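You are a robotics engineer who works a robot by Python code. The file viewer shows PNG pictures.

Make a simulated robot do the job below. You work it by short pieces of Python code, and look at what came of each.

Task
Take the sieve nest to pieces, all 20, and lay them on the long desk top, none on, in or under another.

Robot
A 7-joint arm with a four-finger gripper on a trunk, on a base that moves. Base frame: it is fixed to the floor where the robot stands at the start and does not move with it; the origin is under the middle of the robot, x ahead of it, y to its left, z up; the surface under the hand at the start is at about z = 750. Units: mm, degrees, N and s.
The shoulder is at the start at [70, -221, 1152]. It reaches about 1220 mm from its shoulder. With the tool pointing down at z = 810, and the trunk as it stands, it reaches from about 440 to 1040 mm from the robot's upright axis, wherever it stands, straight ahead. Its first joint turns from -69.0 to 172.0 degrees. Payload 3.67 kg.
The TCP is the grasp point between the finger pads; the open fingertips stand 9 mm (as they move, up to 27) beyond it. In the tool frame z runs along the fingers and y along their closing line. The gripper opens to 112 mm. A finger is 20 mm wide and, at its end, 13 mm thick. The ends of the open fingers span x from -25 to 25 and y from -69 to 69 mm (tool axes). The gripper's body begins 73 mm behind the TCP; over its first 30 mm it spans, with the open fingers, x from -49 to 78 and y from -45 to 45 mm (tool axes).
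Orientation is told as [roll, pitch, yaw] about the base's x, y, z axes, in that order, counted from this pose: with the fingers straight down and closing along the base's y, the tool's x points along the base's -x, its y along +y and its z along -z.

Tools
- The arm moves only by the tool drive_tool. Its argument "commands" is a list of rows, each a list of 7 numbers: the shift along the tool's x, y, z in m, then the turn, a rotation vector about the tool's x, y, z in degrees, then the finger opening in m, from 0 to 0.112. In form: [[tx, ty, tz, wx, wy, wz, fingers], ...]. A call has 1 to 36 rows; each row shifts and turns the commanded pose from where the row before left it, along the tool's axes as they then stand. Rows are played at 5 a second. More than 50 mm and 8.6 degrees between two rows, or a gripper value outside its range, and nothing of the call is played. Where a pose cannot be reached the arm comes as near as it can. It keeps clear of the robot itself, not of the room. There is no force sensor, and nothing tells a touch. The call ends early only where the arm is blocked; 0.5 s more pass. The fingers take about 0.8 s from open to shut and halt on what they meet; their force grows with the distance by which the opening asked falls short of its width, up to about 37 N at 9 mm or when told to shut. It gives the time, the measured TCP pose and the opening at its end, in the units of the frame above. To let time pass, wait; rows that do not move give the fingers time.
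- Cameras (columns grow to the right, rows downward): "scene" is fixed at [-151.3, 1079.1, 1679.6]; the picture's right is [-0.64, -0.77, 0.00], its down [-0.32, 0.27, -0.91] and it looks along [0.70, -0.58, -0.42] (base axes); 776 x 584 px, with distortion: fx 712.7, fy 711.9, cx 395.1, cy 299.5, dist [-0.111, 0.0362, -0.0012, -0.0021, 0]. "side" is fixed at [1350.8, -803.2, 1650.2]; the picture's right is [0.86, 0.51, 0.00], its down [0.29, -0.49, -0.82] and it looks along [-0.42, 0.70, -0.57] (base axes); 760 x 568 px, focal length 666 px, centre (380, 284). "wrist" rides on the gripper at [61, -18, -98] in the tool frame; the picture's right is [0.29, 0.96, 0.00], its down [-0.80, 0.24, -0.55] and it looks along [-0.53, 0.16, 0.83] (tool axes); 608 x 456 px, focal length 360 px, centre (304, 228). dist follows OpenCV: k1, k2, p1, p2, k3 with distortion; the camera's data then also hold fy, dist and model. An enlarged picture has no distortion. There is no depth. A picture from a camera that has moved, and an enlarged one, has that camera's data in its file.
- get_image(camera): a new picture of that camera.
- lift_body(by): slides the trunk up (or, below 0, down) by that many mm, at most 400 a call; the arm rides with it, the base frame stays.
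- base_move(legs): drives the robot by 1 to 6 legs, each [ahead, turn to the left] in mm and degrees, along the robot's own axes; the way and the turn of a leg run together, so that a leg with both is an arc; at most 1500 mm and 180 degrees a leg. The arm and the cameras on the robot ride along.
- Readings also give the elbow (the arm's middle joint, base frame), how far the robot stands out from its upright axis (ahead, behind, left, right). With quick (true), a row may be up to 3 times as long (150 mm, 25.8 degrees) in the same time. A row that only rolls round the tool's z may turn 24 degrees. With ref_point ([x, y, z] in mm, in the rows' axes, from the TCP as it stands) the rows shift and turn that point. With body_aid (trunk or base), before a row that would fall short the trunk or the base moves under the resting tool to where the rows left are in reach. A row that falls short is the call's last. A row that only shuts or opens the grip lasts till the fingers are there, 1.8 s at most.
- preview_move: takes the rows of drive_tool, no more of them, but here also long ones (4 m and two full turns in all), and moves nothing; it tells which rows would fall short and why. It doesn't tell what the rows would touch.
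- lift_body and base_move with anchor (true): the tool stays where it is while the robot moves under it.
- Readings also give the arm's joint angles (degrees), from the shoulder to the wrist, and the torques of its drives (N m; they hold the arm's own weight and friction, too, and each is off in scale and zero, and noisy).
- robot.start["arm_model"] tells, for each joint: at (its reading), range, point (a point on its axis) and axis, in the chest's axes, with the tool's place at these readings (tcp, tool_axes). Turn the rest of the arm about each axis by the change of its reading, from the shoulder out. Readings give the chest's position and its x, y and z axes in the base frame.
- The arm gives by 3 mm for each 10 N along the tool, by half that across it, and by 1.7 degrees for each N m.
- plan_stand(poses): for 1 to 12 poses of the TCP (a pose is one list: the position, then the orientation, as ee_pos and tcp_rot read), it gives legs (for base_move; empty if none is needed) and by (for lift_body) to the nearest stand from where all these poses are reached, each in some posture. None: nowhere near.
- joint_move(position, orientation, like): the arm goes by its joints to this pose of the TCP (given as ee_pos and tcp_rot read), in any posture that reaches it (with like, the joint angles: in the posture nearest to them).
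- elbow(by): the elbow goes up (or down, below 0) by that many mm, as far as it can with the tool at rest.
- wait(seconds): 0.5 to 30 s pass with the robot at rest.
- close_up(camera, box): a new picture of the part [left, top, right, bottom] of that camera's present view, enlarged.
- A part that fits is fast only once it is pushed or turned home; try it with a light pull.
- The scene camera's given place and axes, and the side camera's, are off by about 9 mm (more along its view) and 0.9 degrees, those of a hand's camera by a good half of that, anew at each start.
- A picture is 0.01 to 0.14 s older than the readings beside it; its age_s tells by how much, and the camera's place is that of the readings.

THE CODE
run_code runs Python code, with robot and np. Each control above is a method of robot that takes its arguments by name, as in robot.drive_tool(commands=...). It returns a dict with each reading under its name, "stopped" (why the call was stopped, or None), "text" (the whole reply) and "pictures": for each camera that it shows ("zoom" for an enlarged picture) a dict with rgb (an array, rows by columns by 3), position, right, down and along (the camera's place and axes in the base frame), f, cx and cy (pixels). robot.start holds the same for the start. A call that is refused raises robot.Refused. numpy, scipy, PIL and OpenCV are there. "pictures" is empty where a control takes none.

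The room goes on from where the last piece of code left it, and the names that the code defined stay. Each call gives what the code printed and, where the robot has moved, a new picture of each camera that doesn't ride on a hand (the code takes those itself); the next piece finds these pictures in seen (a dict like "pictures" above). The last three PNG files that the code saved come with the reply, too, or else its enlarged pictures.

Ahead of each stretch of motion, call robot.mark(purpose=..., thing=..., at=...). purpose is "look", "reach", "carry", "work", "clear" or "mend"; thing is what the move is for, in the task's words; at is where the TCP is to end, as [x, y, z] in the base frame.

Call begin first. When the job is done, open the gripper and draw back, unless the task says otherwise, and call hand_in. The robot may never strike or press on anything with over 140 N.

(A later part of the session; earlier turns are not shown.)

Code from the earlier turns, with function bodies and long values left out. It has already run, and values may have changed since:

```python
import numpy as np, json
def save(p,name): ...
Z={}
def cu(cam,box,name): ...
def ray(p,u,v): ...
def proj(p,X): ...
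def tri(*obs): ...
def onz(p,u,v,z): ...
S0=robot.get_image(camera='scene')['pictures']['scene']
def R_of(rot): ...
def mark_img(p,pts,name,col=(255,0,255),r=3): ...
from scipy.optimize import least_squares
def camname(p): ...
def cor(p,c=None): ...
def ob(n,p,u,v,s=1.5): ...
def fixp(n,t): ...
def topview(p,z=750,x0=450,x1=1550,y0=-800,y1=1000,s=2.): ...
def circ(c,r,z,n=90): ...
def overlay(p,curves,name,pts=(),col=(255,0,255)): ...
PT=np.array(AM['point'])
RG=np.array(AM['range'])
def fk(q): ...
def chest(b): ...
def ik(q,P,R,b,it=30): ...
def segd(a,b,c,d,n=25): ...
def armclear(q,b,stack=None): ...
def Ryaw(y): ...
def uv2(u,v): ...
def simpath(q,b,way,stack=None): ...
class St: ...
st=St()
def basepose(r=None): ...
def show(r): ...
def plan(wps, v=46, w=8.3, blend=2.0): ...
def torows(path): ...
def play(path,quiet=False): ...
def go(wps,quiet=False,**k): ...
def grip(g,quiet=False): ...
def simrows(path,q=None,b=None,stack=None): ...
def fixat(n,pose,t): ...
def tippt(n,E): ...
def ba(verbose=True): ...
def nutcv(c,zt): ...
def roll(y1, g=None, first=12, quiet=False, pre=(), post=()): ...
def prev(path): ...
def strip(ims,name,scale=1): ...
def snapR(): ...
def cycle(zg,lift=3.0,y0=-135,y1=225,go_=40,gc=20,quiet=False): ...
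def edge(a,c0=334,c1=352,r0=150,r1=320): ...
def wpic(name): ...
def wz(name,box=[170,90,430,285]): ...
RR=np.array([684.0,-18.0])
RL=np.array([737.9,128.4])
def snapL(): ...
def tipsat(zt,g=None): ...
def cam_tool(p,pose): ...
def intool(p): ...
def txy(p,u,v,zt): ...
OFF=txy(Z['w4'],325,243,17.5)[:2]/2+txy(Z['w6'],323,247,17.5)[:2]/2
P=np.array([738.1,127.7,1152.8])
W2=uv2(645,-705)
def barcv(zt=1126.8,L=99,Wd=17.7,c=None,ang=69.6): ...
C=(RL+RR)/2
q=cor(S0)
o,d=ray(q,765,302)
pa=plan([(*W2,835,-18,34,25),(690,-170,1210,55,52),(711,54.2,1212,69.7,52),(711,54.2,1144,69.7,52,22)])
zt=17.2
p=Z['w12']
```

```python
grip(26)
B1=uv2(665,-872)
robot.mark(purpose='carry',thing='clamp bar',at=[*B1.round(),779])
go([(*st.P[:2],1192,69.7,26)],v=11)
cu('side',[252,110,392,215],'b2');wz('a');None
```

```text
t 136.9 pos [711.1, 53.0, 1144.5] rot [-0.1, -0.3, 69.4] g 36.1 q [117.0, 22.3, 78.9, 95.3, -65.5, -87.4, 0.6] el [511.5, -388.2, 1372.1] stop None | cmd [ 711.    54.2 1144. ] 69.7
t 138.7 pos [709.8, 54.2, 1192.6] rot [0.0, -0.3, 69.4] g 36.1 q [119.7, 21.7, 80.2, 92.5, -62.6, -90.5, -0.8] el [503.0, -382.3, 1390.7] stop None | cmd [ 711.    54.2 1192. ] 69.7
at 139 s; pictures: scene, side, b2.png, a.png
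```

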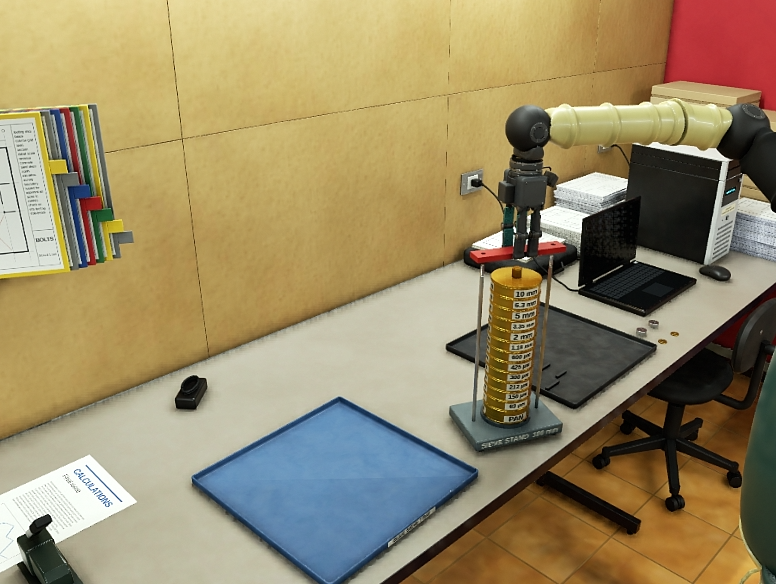

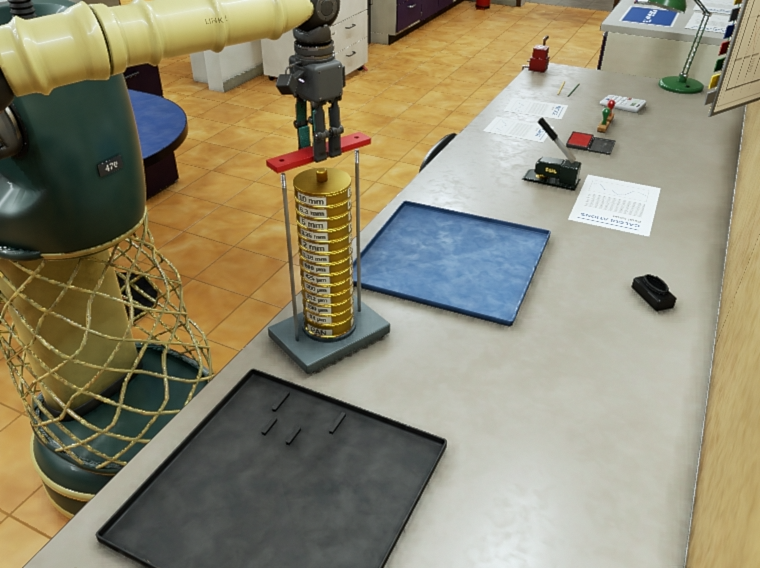

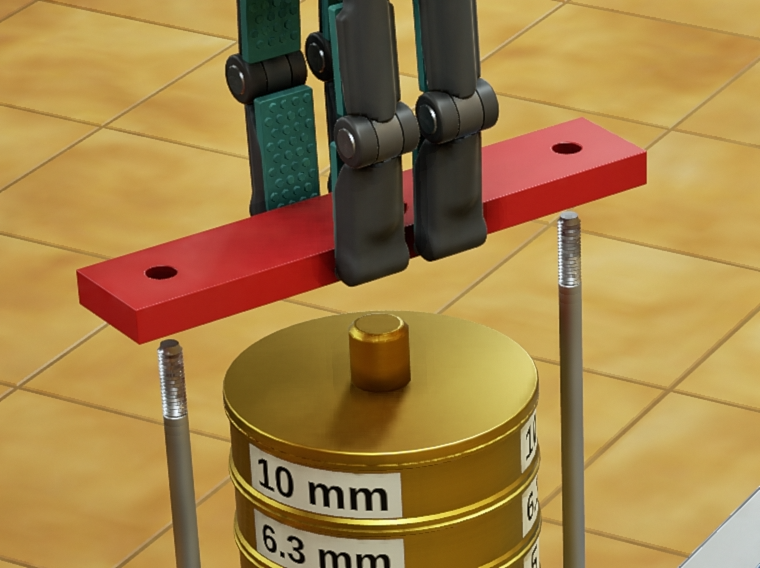

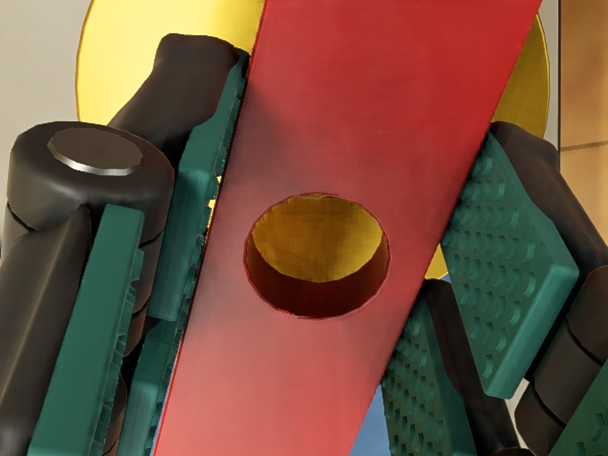

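```python
pa=plan([(708,20,1215,71,26),(685,-190,1205,78,26),(*B1,865,95,26),(*B1,800,95,26,30),(*B1,779.5,95,26,12)]);print(len(pa),prev(pa),simrows(pa))
play(pa)
a=wpic('w6')
robot.mark(purpose='clear',thing='clamp bar',at=[*B1.round(),830])
grip(50)
b=wpic('w7');cu('scene',[610,230,776,370],'c');None
```

```text
27 every row is in reach (array([  92.1,   68.3,   66.4,   60. ,  -78.1,  -71.8, -105.4]), 101, np.float64(0.0))
t 145.1 pos [737.0, -809.6, 779.4] rot [0.1, 0.0, 94.8] g 36.1 q [94.9, 69.2, 64.8, 64.0, -80.2, -72.2, -101.9] el [287.8, -697.0, 1153.9] stop None | cmd [ 738.5 -810.7  779.5] 95.0
t 145.7 pos [736.8, -810.1, 779.9] rot [0.1, 0.0, 94.8] g 49.7 q [94.7, 69.1, 64.8, 63.4, -79.8, -72.1, -102.4] el [283.9, -696.9, 1153.7] stop None | cmd [ 738.5 -810.7  779.5] 95.0
at 146 s; pictures: scene, side, w6.png, w7.png, c.png
```

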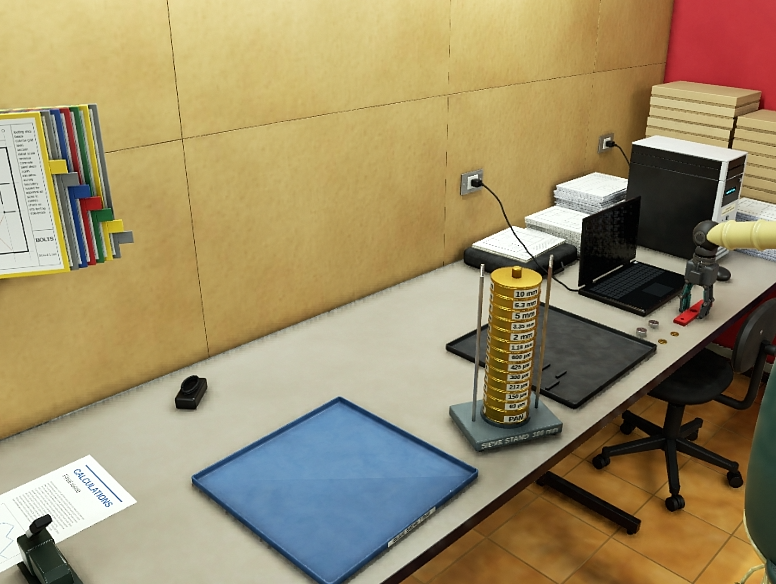

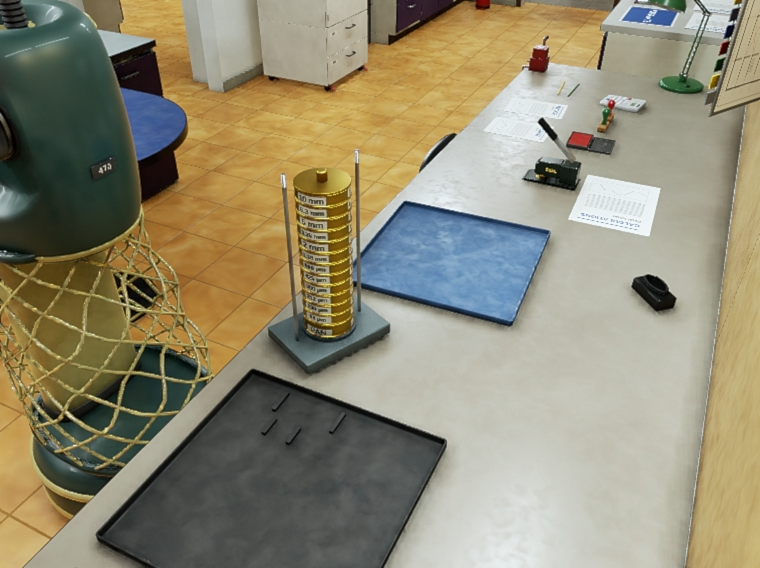

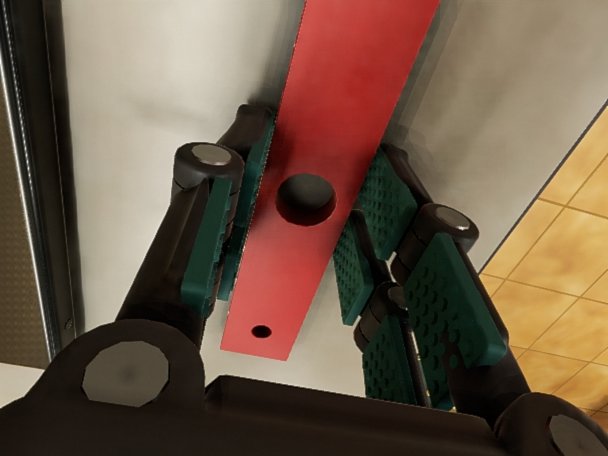

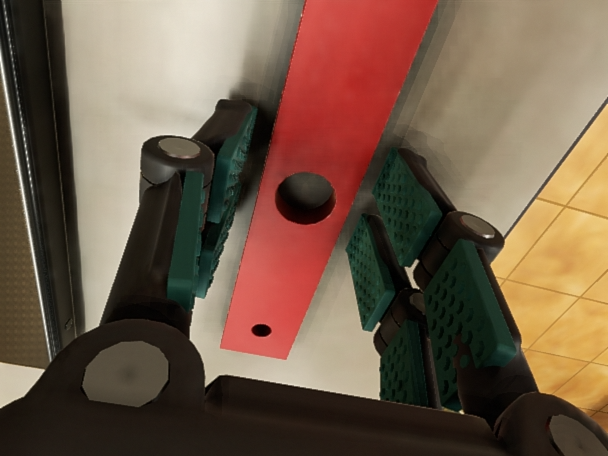

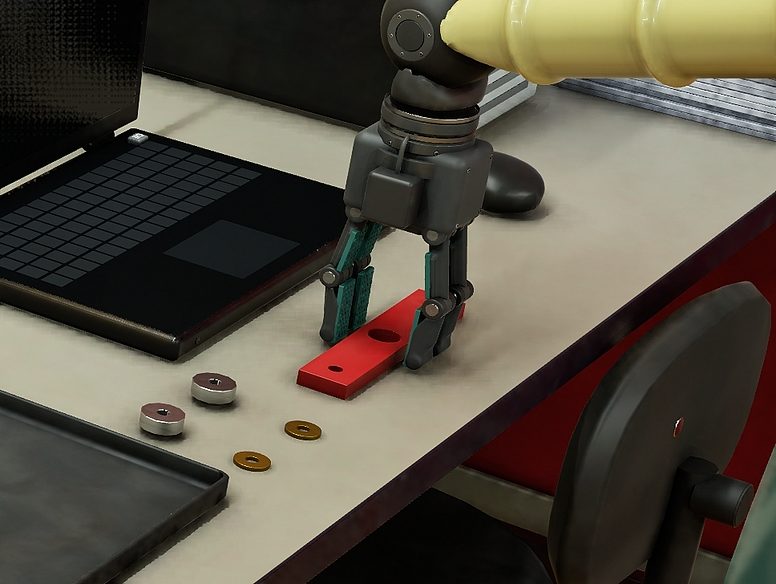

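```python
print(st.r['text'])
def dirv(a): return np.array([np.cos(np.radians(a)),np.sin(np.radians(a))])
def simseq(b,spots,yg=-110.3,q=None,verbose=True,zc=1210):
    G=C-50*dirv(yg+90);Rc,tc=chest(b);sh=(Rc@PT[1]+tc)
    if q is None:
        q=np.array([162.9,-13,11.1,99.4,9.9,-61.5,120.])
        p0=fk(q)[0];q,_,_,_=simpath(q,b,[(Rc@p0+tc,-110+b[2]),((*G,zc),yg)])
    out=[]
    for i,(u,v) in enumerate(spots):
        z=1122-25*i;c=uv2(u,v);yp=-85;s=c-50*dirv(yp+90)
        q,w1,e1,qs=simpath(q,b,[((*G,zc),yg),((*G,z),yg),((*G,zc),yg)]);qg=qs[len(qs)//2-1]
        M=G+(s-G)/np.linalg.norm(s-G)*170
        qq,w,e,_=simpath(q,b,[((*G,zc),yg),((*M,zc),yg),((*s,870),yp),((*s,785),yp)])
        wp=armclear(qq,b)
        q,_,_,_=simpath(qq,b,[((*s,785),yp),((*s,870),yp),((*M,zc),yg),((*G,zc),yg)])
        out.append((w1,e1,wp[0],e))
        if verbose: print('  ',i,(u,v),'pick',round(w1),round(e1),qg.round().astype(int),'| place',round(wp[0]),round(e),qq.round().astype(int),wp[1].round().astype(int))
    return np.array(out)
spots=[(1233,v) for v in(-424,-300,-176,-52)]+[(1125,v) for v in(-362,-238,-114,10,134)]+[(1017,-52),(1017,72),(893,-52),(893,72)]
for b in[(230,0,0,1150),(230,0,0,1250),(260,0,0,1250)]:
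    print(b);simseq(b,spots)
```

```text
clock: 145.7
ee_pos: [736.8, -810.1, 779.9]
tcp_rot: [0.1, 0.0, 94.8]
grip_width: 49.7
joint angles: [94.7, 69.1, 64.8, 63.4, -79.8, -72.1, -102.4]
joint torques: [26.35, -4.69, 17.85, -2.72, 0.0, 0.17, -0.23]
elbow: [283.9, -696.9, 1153.7]
joints allow a turn about the tool's z of: [280.0, -60.0]
trunk travel left (down, up): [-600.0, 240.0]
robot x, y, heading: [2.1, 2.5, -0.0]
stands out: [788.0, 280.0, 300.0, 896.0]
chest position: [-0.3, -19.2, 1153.0]
chest axes: [[1.0, 0.0, -0.0003], [0.0, 0.9999, 0.016], [0.0003, -0.016, 0.9999]]
(230, 0, 0, 1150)
   0 (1233, -424) pick 59 0 [164   6  47 128 -21 -47 170] | place 245 0 [101  21  34  52 -44 -61  98] [ 789 -388 1219]
   1 (1233, -300) pick 47 0 [163   4  47 129 -23 -44 172] | place 211 0 [103  14  35  56 -45 -59 107] [ 803 -330 1234]
   2 (1233, -176) pick 41 0 [162   2  45 130 -23 -41 172] | place 163 0 [103   6  35  56 -43 -58 114] [ 813 -256 1237]
   3 (1233, -52) pick 41 0 [160   0  44 131 -23 -37 172] | place 99 0 [101  -3  36  51 -40 -60 119] [ 814 -170 1222]
   4 (1125, -362) pick 41 0 [159  -2  43 132 -24 -34 172] | place 274 0 [113  24  28  79 -50 -49 113] [ 757 -417 1307]
   5 (1125, -238) pick 41 0 [157  -4  42 132 -24 -30 172] | place 232 0 [113  15  29  81 -48 -47 121] [ 780 -337 1318]
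   6 (1125, -114) pick 41 0 [156  -7  41 133 -24 -27 172] | place 179 0 [112   5  31  79 -44 -46 127] [ 793 -247 1318]
   7 (1125, 10) pick 40 0 [154  -9  39 133 -24 -23 172] | place 118 0 [111  -5  33  73 -40 -48 132] [ 794 -155 1304]
   8 (1125, 134) pick 35 0 [152 -12  38 133 -24 -20 172] | place 50 0 [108 -15  34  62 -36 -53 134] [ 781  -63 1272]
   9 (1017, -52) pick 31 0 [151 -15  36 133 -23 -17 171] | place 162 0 [120  -1  28  95 -44 -36 138] [ 767 -196 1380]
   10 (1017, 72) pick 29 0 [148 -17  35 132 -23 -13 171] | place 121 0 [117  -9  34  88 -43 -40 145] [ 768 -117 1355]
   11 (893, -52) pick 28 0 [146 -20  34 132 -24 -11 172] | place 83 0 [127  -3  27 113 -52 -25 153] [ 736 -175 1432]
   12 (893, 72) pick 28 0 [144 -22  32 131 -23  -8 172] | place 30 0 [126 -14  33 106 -43 -28 155] [ 724  -80 1418]
(230, 0, 0, 1250)
   0 (1233, -424) pick 59 0 [163  -7  40 132 -11 -32 160] | place 236 0 [ 94  16  26  45 -34 -55  92] [ 805 -350 1256]
   1 (1233, -300) pick 47 0 [161  -8  39 132 -12 -28 161] | place 204 0 [ 96   9  26  50 -35 -53 102] [ 816 -290 1275]
   2 (1233, -176) pick 41 0 [159 -10  39 133 -14 -25 162] | place 158 0 [ 96   1  26  50 -34 -53 109] [ 821 -217 1274]
   3 (1233, -52) pick 41 0 [156 -12  38 133 -15 -22 163] | place 97 0 [ 94  -8  27  44 -33 -55 115] [ 814 -135 1253]
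   4 (1125, -362) pick 41 0 [154 -14  37 133 -16 -19 164] | place 273 0 [106  18  22  75 -42 -40 108] [ 787 -373 1355]
   5 (1125, -238) pick 41 0 [152 -16  36 133 -17 -16 165] | place 234 0 [106   9  23  76 -41 -39 117] [ 804 -292 1363]
   6 (1125, -114) pick 41 0 [149 -18  35 132 -18 -13 166] | place 188 0 [106   0  24  74 -39 -40 123] [ 810 -206 1358]
   7 (1125, 10) pick 40 0 [147 -20  33 132 -18 -10 167] | place 136 0 [104  -9  26  68 -36 -43 129] [ 804 -120 1339]
   8 (1125, 134) pick 38 0 [144 -23  32 131 -19  -8 168] | place 78 0 [100 -19  28  57 -33 -49 132] [ 785  -36 1301]
   9 (1017, -52) pick 24 16 [140 -21  30 130 -23  -7 168] | place 172 0 [112  -5  23  91 -42 -29 137] [ 791 -157 1412]
   10 (1017, 72) pick 22 16 [137 -23  29 129 -25  -5 170] | place 119 0 [110 -14  27  83 -39 -34 142] [ 780  -75 1390]
   11 (893, -52) pick 12 30 [133 -21  27 127 -29  -5 172] | place 90 0 [119 -12  19 109 -46 -15 150] [ 759  -99 1465]
   12 (893, 72) pick 13 31 [130 -22  25 126 -29  -3 172] | place 28 0 [118 -21  25 101 -39 -20 152] [ 739  -21 1448]
(260, 0, 0, 1250)
   0 (1233, -424) pick 59 0 [163  -5  43 135 -16 -31 167] | place 249 0 [ 98  19  28  54 -40 -52  97] [ 826 -378 1283]
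   1 (1233, -300) pick 47 0 [161  -7  43 135 -17 -28 168] | place 219 0 [ 99  12  28  59 -40 -49 107] [ 841 -315 1298]
   2 (1233, -176) pick 41 0 [159  -9  42 136 -19 -24 169] | place 178 0 [ 99   4  29  58 -40 -49 114] [ 849 -239 1298]
   3 (1233, -52) pick 41 0 [157 -11  41 136 -20 -21 171] | place 125 0 [ 97  -5  30  53 -38 -52 120] [ 846 -156 1281]
   4 (1125, -362) pick 41 0 [155 -13  40 136 -21 -18 172] | place 275 0 [107  21  23  80 -49 -39 113] [ 808 -395 1365]
   5 (1125, -238) pick 41 0 [153 -16  38 136 -21 -14 172] | place 239 0 [108  11  24  82 -47 -37 122] [ 829 -308 1374]
   6 (1125, -114) pick 41 0 [151 -19  37 135 -21 -11 172] | place 196 0 [107   1  26  80 -44 -37 129] [ 837 -218 1371]
   7 (1125, 10) pick 40 0 [148 -22  36 135 -21  -8 172] | place 148 0 [105  -9  28  74 -39 -40 133] [ 832 -127 1355]
   8 (1125, 134) pick 26 19 [144 -19  33 134 -24  -8 172] | place 95 0 [102 -18  29  63 -36 -45 136] [ 814  -41 1322]
   9 (1017, -52) pick 25 17 [141 -22  32 133 -23  -5 172] | place 184 0 [114  -7  22  95 -43 -26 141] [ 815 -147 1426]
   10 (1017, 72) pick 12 37 [136 -19  30 131 -27  -5 172] | place 126 0 [112 -16  26  88 -38 -30 144] [ 801  -61 1407]
   11 (893, -52) pick 15 33 [134 -23  28 130 -27  -2 172] | place 96 0 [121 -15  18 112 -45 -10 152] [ 776  -71 1474]
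   12 (893, 72) pick 10 51 [129 -19  26 128 -30  -3 172] | place 35 0 [119 -21  26 105 -47 -18 161] [ 765  -19 1454]
at 146 s; pictures: none, as the robot has not moved
```

```python
def swivel(q,P,R,b,dz):
    q=np.array(q,float);z0=armclear(q,b)[1][2]
    for _ in range(200):
        p,r,ps,ax=fk(q);J=np.r_[np.cross(ax,p-ps).T/300,ax.T];n=np.linalg.svd(J)[2][-1]
        dzn=fk(q+n*.5)[2][3][2]-ps[3][2];rem=z0+dz-armclear(q,b)[1][2]
        if abs(rem)<3 or abs(dzn)<.15: break
        qn=q+n*np.sign(dzn*rem)*1.0
        if (qn>RG[:,1]).any() or (qn<RG[:,0]).any(): break
        q,_=ik(qn,P,R,b)
    return q
def simseq(b,spots,q,yg=56,yp=85,verbose=True,zc=1212,i0=0):
    G=C-50*dirv(yg-90);out=[]
    for i,(u,v) in enumerate(spots,i0):
        z=1122-25*i;c=uv2(u,v);s=c-50*dirv(yp-90)
        q,w1,e1,qs=simpath(q,b,[((*G,zc),yg),((*G,z),yg),((*G,zc),yg)]);qg=qs[len(qs)//2-1]
        M=G+(s-G)/np.linalg.norm(s-G)*170
        qq,w,e,_=simpath(q,b,[((*G,zc),yg),((*M,zc),yg),((*s,870),yp),((*s,785),yp)])
        wp=armclear(qq,b)
        q,_,_,_=simpath(qq,b,[((*s,785),yp),((*s,870),yp),((*M,zc),yg),((*G,zc),yg)])
        if verbose: print('  ',i,(u,v),'pick',round(w1),round(e1),qg.round().astype(int),'| place',round(wp[0]),round(e),qq.round().astype(int),wp[1].round().astype(int))
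    return q
G=C-50*dirv(56-90);print(G)
for bx,bz in[(230,1150),(230,1220),(210,1180)]:
    b0=(0,0,0,bz);q,_,e,_=simpath(np.array(st.r['joint angles']),(0,0,0,1150),[(st.P,95),((700,-400,1200),70),((G[0]-bx,G[1],1212-bz+1150),56)])
    b=(bx,0,0,bz);print(b,q.round(),armclear(q,b)[1].round(),e)
    q=swivel(q,np.r_[G,1212],Ryaw(56),b,400);print(' up',q.round(),armclear(q,b)[1].round())
    simseq(b,spots,q)
```

```text
[669.49812137  83.15964517]
(230, 0, 0, 1150) [132.  24.  85. 121. -50. -82.  37.] [ 665. -396. 1478.] 0.018190155228678808
 up [170.   7.  48. 121. -15. -58.  -1.] [ 416. -260. 1657.]
   0 (1233, -424) pick 50 0 [166   3  46 127 -17 -47   0] | place 240 0 [102  20  32  52 -42 -60 -73] [ 791 -379 1224]
   1 (1233, -300) pick 37 0 [164   2  45 128 -18 -43   1] | place 205 0 [103  13  33  56 -42 -58 -63] [ 804 -319 1239]
   2 (1233, -176) pick 31 0 [162   0  45 129 -20 -40   2] | place 156 0 [103   5  34  56 -41 -58 -56] [ 813 -246 1238]
   3 (1233, -52) pick 30 0 [161  -1  44 130 -21 -37   4] | place 93 0 [101  -4  35  50 -40 -60 -51] [ 813 -162 1220]
   4 (1125, -362) pick 30 0 [159  -3  43 130 -22 -34   5] | place 271 0 [113  23  28  79 -50 -49 -57] [ 759 -412 1307]
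   5 (1125, -238) pick 30 0 [157  -5  42 131 -24 -31   6] | place 230 0 [112  15  30  81 -49 -47 -48] [ 781 -334 1315]
   6 (1125, -114) pick 30 0 [155  -7  41 131 -25 -28   7] | place 178 0 [112   5  33  78 -46 -47 -41] [ 795 -248 1313]
   7 (1125, 10) pick 30 0 [153  -9  40 131 -26 -24   8] | place 117 0 [110  -5  35  72 -43 -50 -37] [ 796 -158 1296]
   8 (1125, 134) pick 28 0 [151 -11  39 132 -28 -21   9] | place 46 0 [106 -15  37  61 -40 -55 -34] [ 785  -66 1262]
   9 (1017, -52) pick 28 0 [149 -14  38 131 -29 -18  11] | place 165 0 [118   1  32  95 -49 -39 -28] [ 774 -212 1367]
   10 (1017, 72) pick 28 0 [147 -16  36 131 -30 -15  12] | place 120 0 [116  -9  35  87 -44 -42 -24] [ 771 -118 1349]
   11 (893, -52) pick 28 0 [145 -19  35 131 -32 -12  13] | place 85 0 [126  -2  29 113 -55 -27 -14] [ 741 -183 1425]
   12 (893, 72) pick 28 0 [143 -21  33 130 -33 -10  15] | place 30 0 [124 -12  35 105 -47 -30 -12] [ 733  -89 1409]
(230, 0, 0, 1220) [128.  23.  83. 125. -57. -78.  41.] [ 693. -390. 1517.] 0.018190155228678808
 up [170.   1.  43. 125. -10. -48.  -7.] [ 417. -202. 1728.]
   0 (1233, -424) pick 50 0 [164  -5  41 129 -11 -36  -6] | place 239 0 [ 96  18  32  48 -41 -57 -74] [ 800 -366 1244]
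   1 (1233, -300) pick 37 0 [160  -3  43 130 -20 -34   3] | place 207 0 [ 98  12  32  52 -42 -55 -65] [ 813 -307 1259]
   2 (1233, -176) pick 31 0 [158  -5  42 131 -22 -31   4] | place 160 0 [ 97   4  33  52 -41 -55 -57] [ 820 -234 1257]
   3 (1233, -52) pick 30 0 [156  -7  41 131 -23 -28   5] | place 97 0 [ 95  -6  34  45 -40 -58 -52] [ 816 -150 1237]
   4 (1125, -362) pick 30 0 [154  -9  40 131 -25 -25   7] | place 276 0 [107  22  27  76 -50 -45 -57] [ 777 -399 1332]
   5 (1125, -238) pick 30 0 [152 -11  39 132 -26 -22   8] | place 237 0 [107  13  29  78 -49 -43 -48] [ 798 -321 1339]
   6 (1125, -114) pick 30 0 [150 -13  38 131 -28 -19  10] | place 188 0 [106   4  31  75 -47 -44 -41] [ 808 -236 1334]
   7 (1125, 10) pick 30 0 [148 -16  36 131 -29 -16  11] | place 131 0 [104  -6  34  69 -45 -47 -36] [ 807 -148 1315]
   8 (1125, 134) pick 28 0 [145 -18  35 131 -31 -13  13] | place 64 0 [100 -16  36  58 -42 -52 -34] [ 792  -58 1278]
   9 (1017, -52) pick 28 0 [143 -21  33 130 -33 -10  15] | place 174 0 [112  -1  30  92 -52 -35 -26] [ 793 -197 1387]
   10 (1017, 72) pick 28 0 [140 -22  32 129 -44  -9  26] | place 132 0 [108  -8  37  84 -55 -42 -19] [ 796 -130 1352]
   11 (893, -52) pick 28 0 [135 -21  32 128 -66 -10  47] | place 91 0 [112   6  36 110 -79 -36   2] [ 791 -255 1390]
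   12 (893, 72) pick 25 0 [132 -22  31 127 -80 -10  60] | place 41 0 [110  -4  42 102 -73 -39   4] [ 794 -157 1372]
(210, 0, 0, 1180) [129.  24.  84. 121. -54. -81.  37.] [ 662. -395. 1489.] 0.018190155228678808
 up [170.   3.  43. 121. -11. -54.  -7.] [ 398. -222. 1688.]
   0 (1233, -424) pick 50 0 [165  -2  42 126 -13 -42  -6] | place 232 0 [ 97  17  33  44 -40 -61 -76] [ 782 -357 1211]
   1 (1233, -300) pick 37 0 [161   0  43 127 -20 -40   1] | place 197 0 [ 99  11  33  49 -41 -59 -66] [ 793 -301 1228]
   2 (1233, -176) pick 31 0 [159  -2  43 128 -21 -37   2] | place 146 0 [ 98   3  34  48 -41 -59 -59] [ 799 -230 1226]
   3 (1233, -52) pick 30 0 [157  -3  42 128 -23 -34   3] | place 77 0 [ 96  -6  35  41 -39 -62 -54] [ 795 -146 1204]
   4 (1125, -362) pick 30 0 [155  -5  41 129 -24 -31   5] | place 274 0 [109  22  29  74 -49 -49 -59] [ 753 -400 1306]
   5 (1125, -238) pick 30 0 [153  -7  40 129 -26 -28   6] | place 232 0 [109  14  31  76 -48 -47 -50] [ 773 -325 1314]
   6 (1125, -114) pick 30 0 [151  -9  39 129 -27 -25   7] | place 179 0 [108   4  33  73 -46 -48 -43] [ 785 -240 1309]
   7 (1125, 10) pick 30 0 [149 -11  38 129 -29 -22   9] | place 115 0 [106  -5  35  67 -43 -51 -39] [ 785 -151 1291]
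   8 (1125, 134) pick 28 0 [147 -13  36 129 -30 -19  10] | place 40 0 [102 -16  37  55 -41 -56 -36] [ 770  -60 1253]
   9 (1017, -52) pick 28 0 [145 -15  35 129 -32 -17  12] | place 161 0 [114   1  31  90 -50 -39 -29] [ 767 -209 1365]
   10 (1017, 72) pick 28 0 [143 -18  33 128 -33 -14  13] | place 118 0 [112  -9  35  83 -46 -42 -25] [ 763 -117 1345]
   11 (893, -52) pick 28 0 [141 -20  32 128 -34 -11  15] | place 84 0 [122  -2  28 109 -57 -27 -14] [ 738 -182 1425]
   12 (893, 72) pick 28 0 [138 -22  30 127 -36  -9  16] | place 30 0 [120 -12  33 101 -49 -30 -12] [ 730  -90 1408]
at 146 s; pictures: none, as the robot has not moved
```

```python
robot.mark(purpose='reach',thing='lid',at=[712,55,1145])
pa=plan([(*B1,840,92,50,25),(690,-190,1210,62,38),(712,55.2,1212,56,36),(712,55.2,1145,56,36,22)]);print(len(pa),prev(pa),simrows(pa,stack=1136))
play(pa)
p=wz('w13');print(proj(intool(p),[[*OFF,10]]))
```

```text
29 every row is in reach (array([117.9,  20. ,  77.5,  93.6, -64. , -86.4,  13.9]), 19, np.float64(0.0))
t 152.7 pos [713.1, 57.1, 1145.5] rot [0.1, 0.0, 56.0] g 36.2 q [117.1, 21.9, 78.6, 94.7, -65.0, -87.5, 13.8] el [514.5, -379.6, 1374.4] stop None | cmd [ 712.    55.2 1145. ] 56.0
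[[324.33037121 269.14834505]]
at 153 s; pictures: scene, side, w13.png
```

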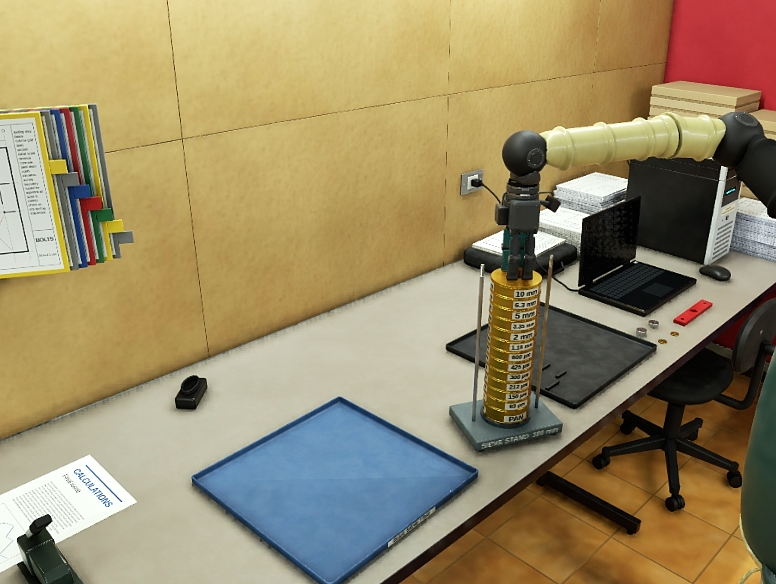

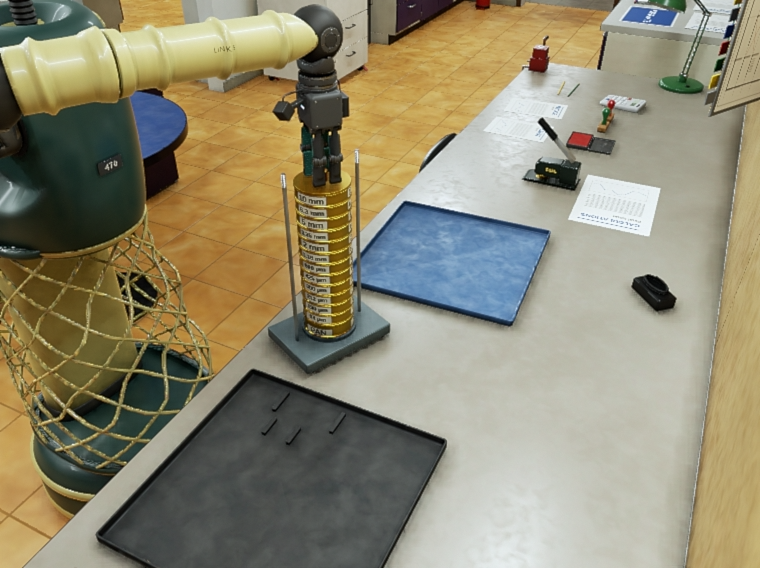

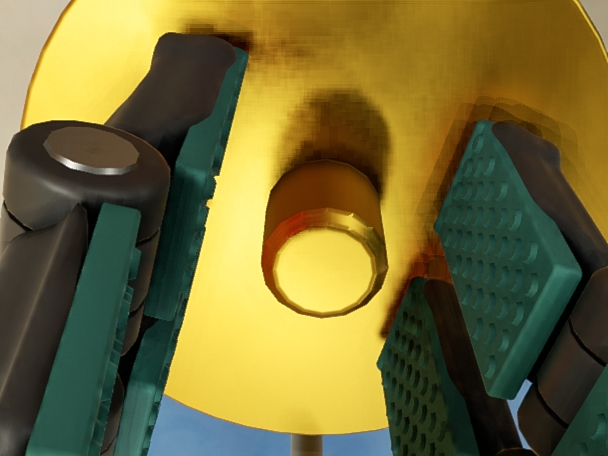

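```python
grip(9)
L1=uv2(835,-662)
robot.mark(purpose='carry',thing='lid',at=[*L1.round(),788])
go([(*st.P[:2],1160,56,9,7),(*st.P[:2],1200,56,9,20)])
cu('side',[262,120,382,215],'b3');cu('scene',[465,225,575,305],'a3');None
```

```text
t 153.8 pos [712.3, 57.2, 1144.7] rot [0.2, 0.0, 56.0] g 16.2 q [117.1, 22.0, 78.6, 94.7, -65.0, -87.5, 13.7] el [512.1, -383.6, 1372.9] stop None | cmd [ 712.    55.2 1145. ] 56.0
t 155.6 pos [711.7, 56.3, 1200.1] rot [0.2, 0.0, 56.0] g 16.2 q [119.7, 21.4, 80.7, 91.7, -62.3, -91.3, 12.4] el [505.7, -377.3, 1393.7] stop None | cmd [ 712.    55.2 1200. ] 56.0
at 156 s; pictures: scene, side, b3.png, a3.png
```

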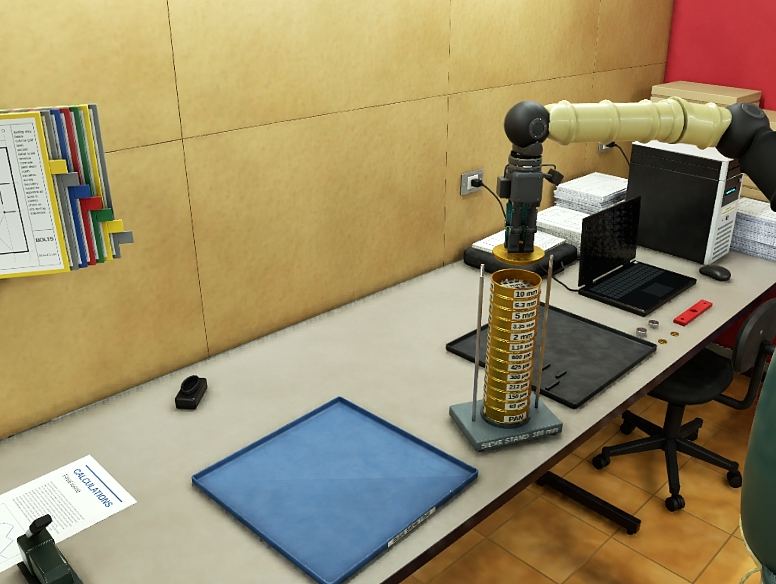

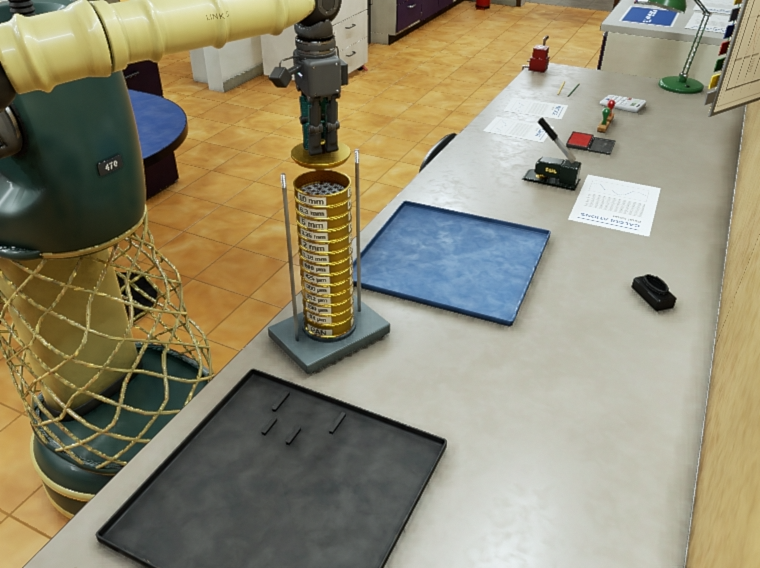

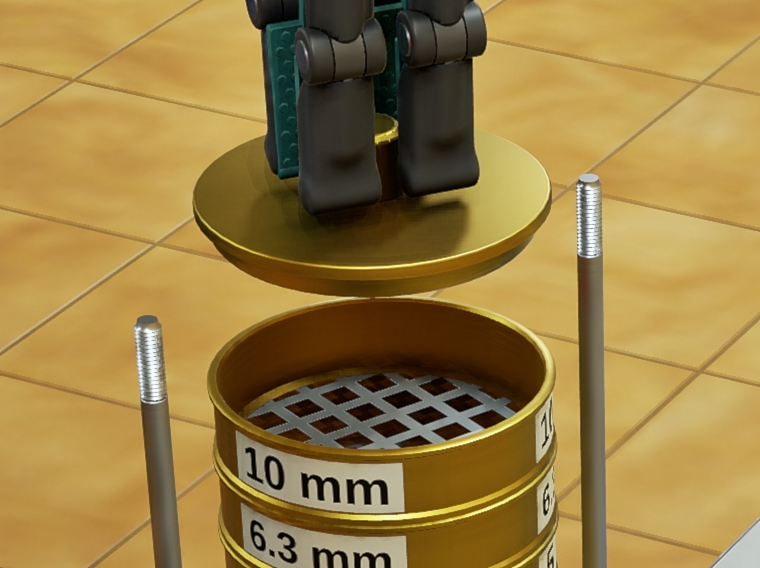

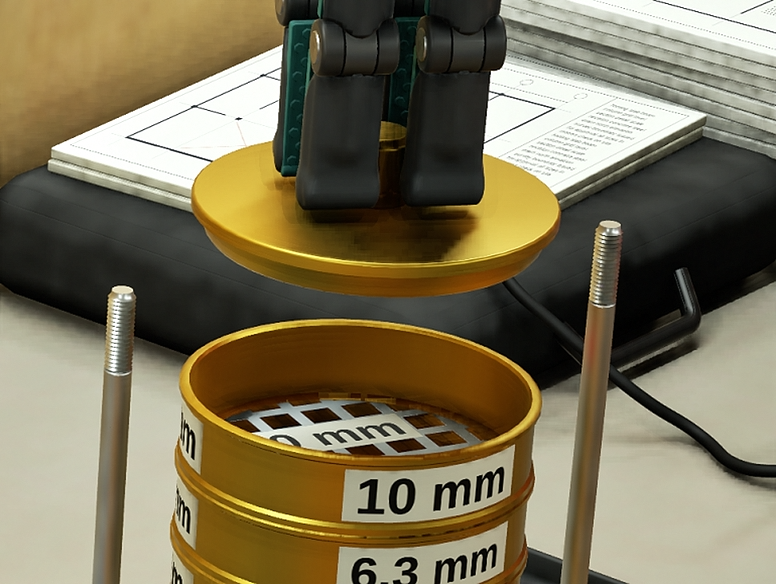

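```python
def fitcirc(obs,x0,fix=()):
    # obs: list of (pic,u,v); fit cx,cy,z,r
    def res(x):
        r=[]
        for p,u,v in obs:
            o,d=ray(cor(p),u,v);X=o+d*(x[2]-o[2])/d[2];r.append(np.linalg.norm(X[:2]-x[:2])-x[3])
        return r+[(x[i]-x0[i])*5 for i in fix]
    s=least_squares(res,x0);return s.x.round(1),np.abs(s.fun).max().round(1)
a,b=Z['a3'],Z['b3']
print('inner rim',fitcirc([(a,190,385),(a,350,326),(a,530,392),(a,360,452),(b,218,375),(b,385,303),(b,545,372),(b,380,448)],[711,55,1111,49]))
print('outer rim',fitcirc([(a,179,384),(a,350,319),(a,542,395),(b,208,378),(b,385,297),(b,556,375)],[711,55,1111,52]))
Cs=np.array([711.6,55.2])
cv=[circ(Cs,49,1111,150),circ(Cs,49,1088,150),circ(Cs,52,1086,150),circ((712,56),52,1170,150),circ((712,56),47.5,1158,150)]
overlay(a,cv,'a');overlay(b,cv,'b')
cv=[circ(Cs,52,1110-25*i,150) for i in range(14)]
overlay(cu('scene',[445,255,585,440],'c'),cv,'c')
```

```text
inner rim (array([ 711.4,   54.3, 1110.9,   47.6]), np.float64(1.6))
outer rim (array([ 711.6,   54.2, 1110.6,   51.8]), np.float64(0.4))
at 156 s; pictures: a.png, b.png, c.png
```

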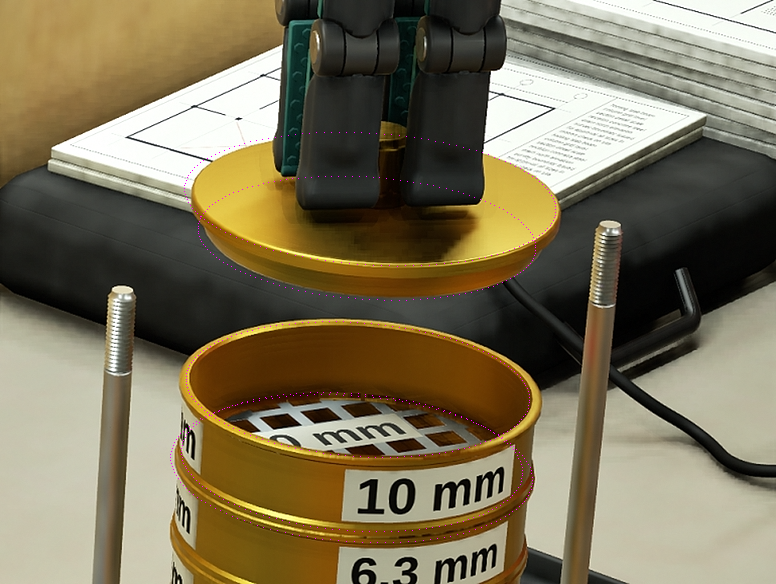

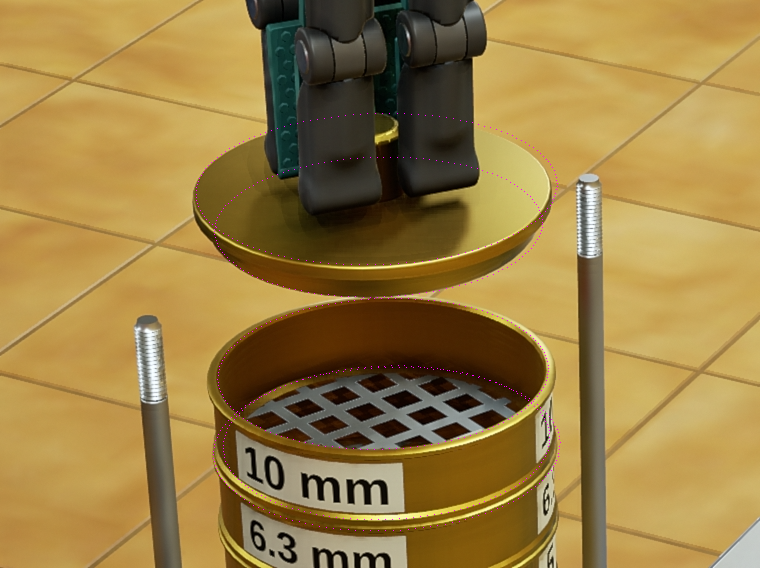

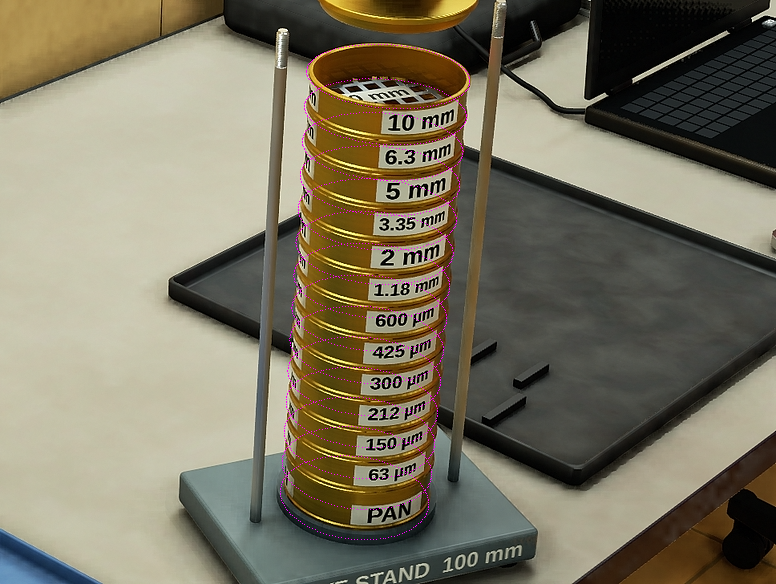

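```python
pa=plan([(712,45,1225,56,9),(735,-150,1212,56,9),(*L1,880,56,9),(*L1,815,56,9,30),(*L1,793,56,9,12)]);print(len(pa),prev(pa),simrows(pa,stack=1112))
play(pa)
a=wpic('w6')
robot.mark(purpose='clear',thing='lid',at=[*L1.round(),850])
grip(34)
b=wpic('w7');cu('scene',[540,230,700,370],'c');None
```

```text
24 every row is in reach (array([ 91. ,  50.5,  69. ,  58.4, -78.5, -73.2, -49.9]), 106, np.float64(0.0))
t 160.7 pos [887.5, -586.9, 792.2] rot [0.2, 0.0, 56.0] g 16.2 q [91.0, 50.7, 68.8, 58.8, -78.5, -73.1, -49.6] el [424.7, -599.3, 1147.3] stop None | cmd [ 889.5 -586.7  793. ] 56.0
t 161.5 pos [887.9, -587.8, 791.4] rot [0.2, -0.1, 56.0] g 34.0 q [90.9, 50.6, 68.8, 58.7, -78.4, -73.0, -49.7] el [424.7, -605.5, 1147.5] stop None | cmd [ 889.5 -586.7  793. ] 56.0
at 161 s; pictures: scene, side, w6.png, w7.png, c.png
```

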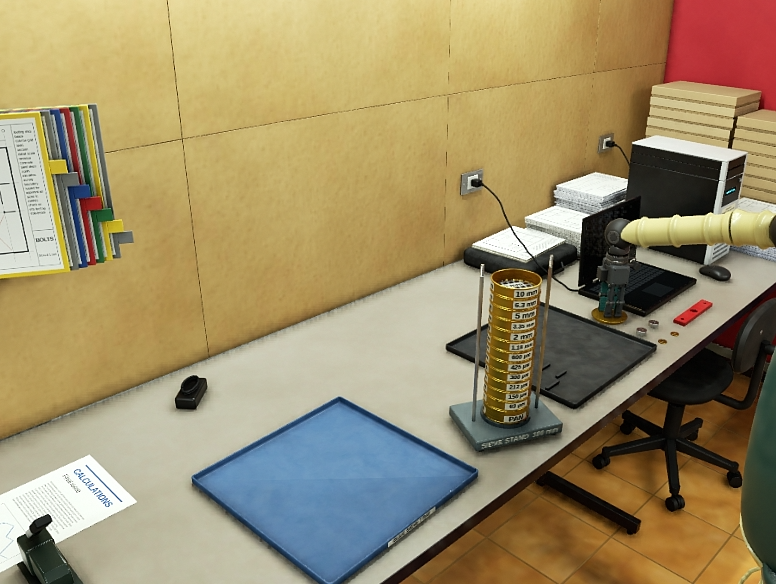

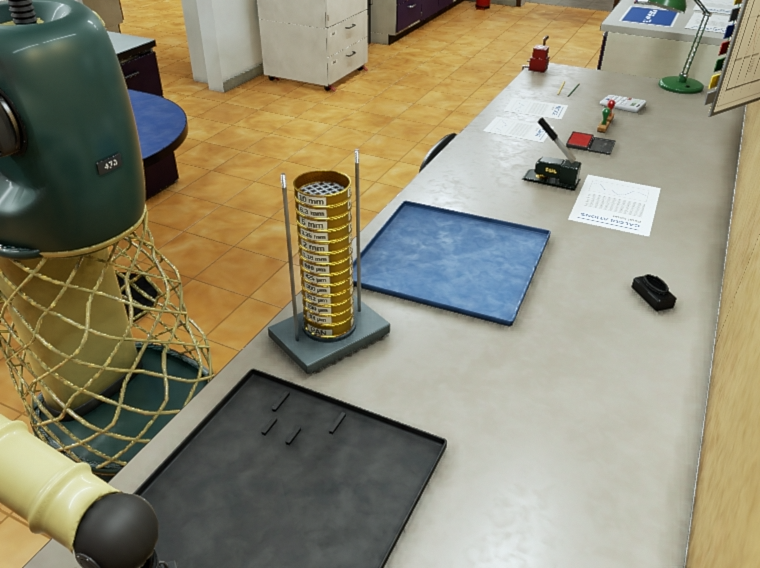

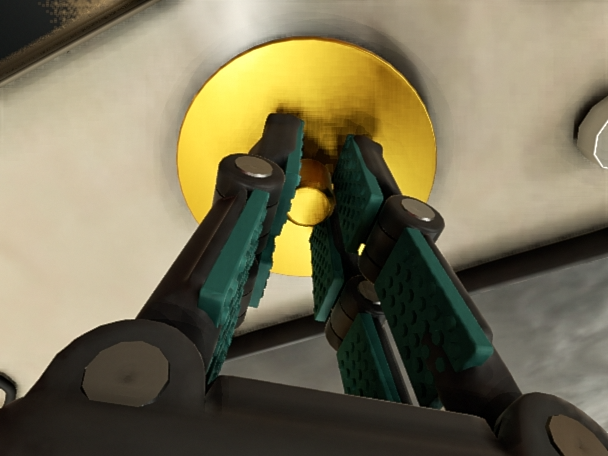

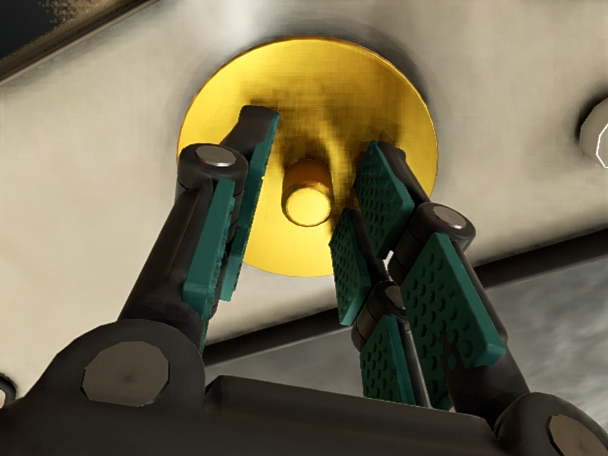

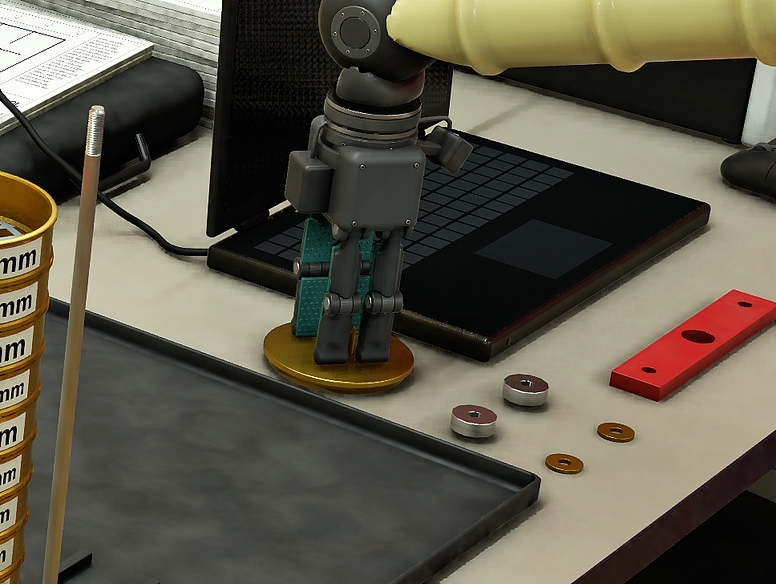

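```python
Cs=np.array([711.6,54.8]);YG=56.;RW=46.4
G=Cs-RW*dirv(YG-90);print(G)
robot.mark(purpose='reach',thing='10 mm sieve',at=[*G.round(),1122])
pa=plan([(*L1,860,56,34,25),(680,-350,1190,56,28),(G[0]-230,G[1],1212,YG,28)]);print(len(pa),prev(pa),simrows(pa,stack=1112))
play(pa)
q=np.array(st.r['joint angles']);b=basepose();qq=swivel(q,st.P,st.R,b,400);print(qq.round(),armclear(qq,b)[1].round(),b)
```

```text
[673.13265663  80.74655072]
26 every row is in reach (array([130.2,  23.9,  86.5, 121.3, -51.6, -82.9,  37.8]), 165, np.float64(0.0))
t 167.1 pos [443.8, 80.8, 1211.5] rot [-0.1, 0.2, 55.7] g 28.2 q [130.3, 23.7, 86.6, 120.9, -51.4, -83.3, 38.0] el [450.3, -395.7, 1464.8] stop None | cmd [ 443.1   80.7 1212. ] 56.0
[170.   7.  47. 121. -15. -58.  -2.] [ 186. -259. 1658.] (-0.2, -0.2, np.float64(-0.005729577932209639), 1150.9)
at 167 s; pictures: scene, side
```

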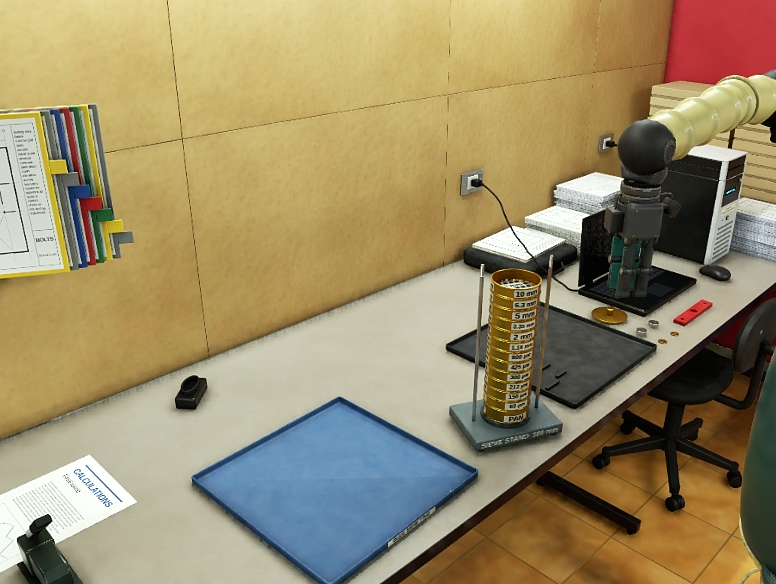

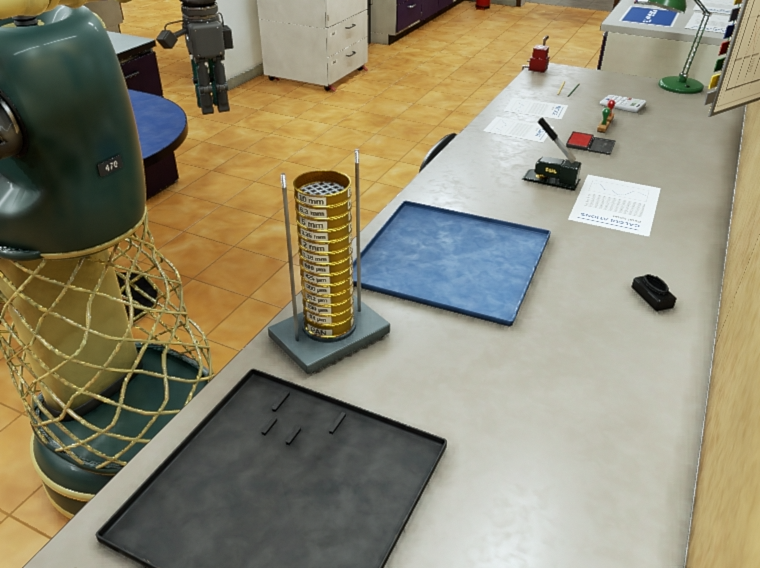

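```python
r=robot.elbow(by=170);st.r=r;show(r)
r=robot.base_move(legs=[[230,0]]);st.r=r;print(r['text'])
p=wpic('w14')
```

```text
t 169.2 pos [442.3, 82.6, 1211.6] rot [0.0, 0.1, 55.7] g 28.2 q [162.8, 12.3, 54.0, 121.0, -24.1, -60.9, 8.6] el [244.4, -304.6, 1638.2] stop None | cmd [ 443.1   80.7 1212. ] 56.0
clock: 171.2
ee_pos: [678.1, 83.2, 1210.6]
tcp_rot: [0.0, 0.1, 55.7]
grip_width: 28.2
joint angles: [162.8, 12.4, 54.1, 121.0, -24.2, -60.9, 8.7]
joint torques: [18.17, 3.68, 6.98, -10.58, 0.17, -0.13, -0.25]
elbow: [477.7, -304.7, 1637.6]
trunk travel left (down, up): [-600.0, 240.0]
robot x, y, heading: [235.5, 3.1, -0.2]
stands out: [506.0, 280.0, 300.0, 395.0]
chest position: [235.1, 0.5, 1152.2]
chest axes: [[1.0, -0.0003, -0.0009], [0.0003, 1.0, 0.0002], [0.0009, -0.0002, 1.0]]
at 171 s; pictures: scene, side, w14.png
```

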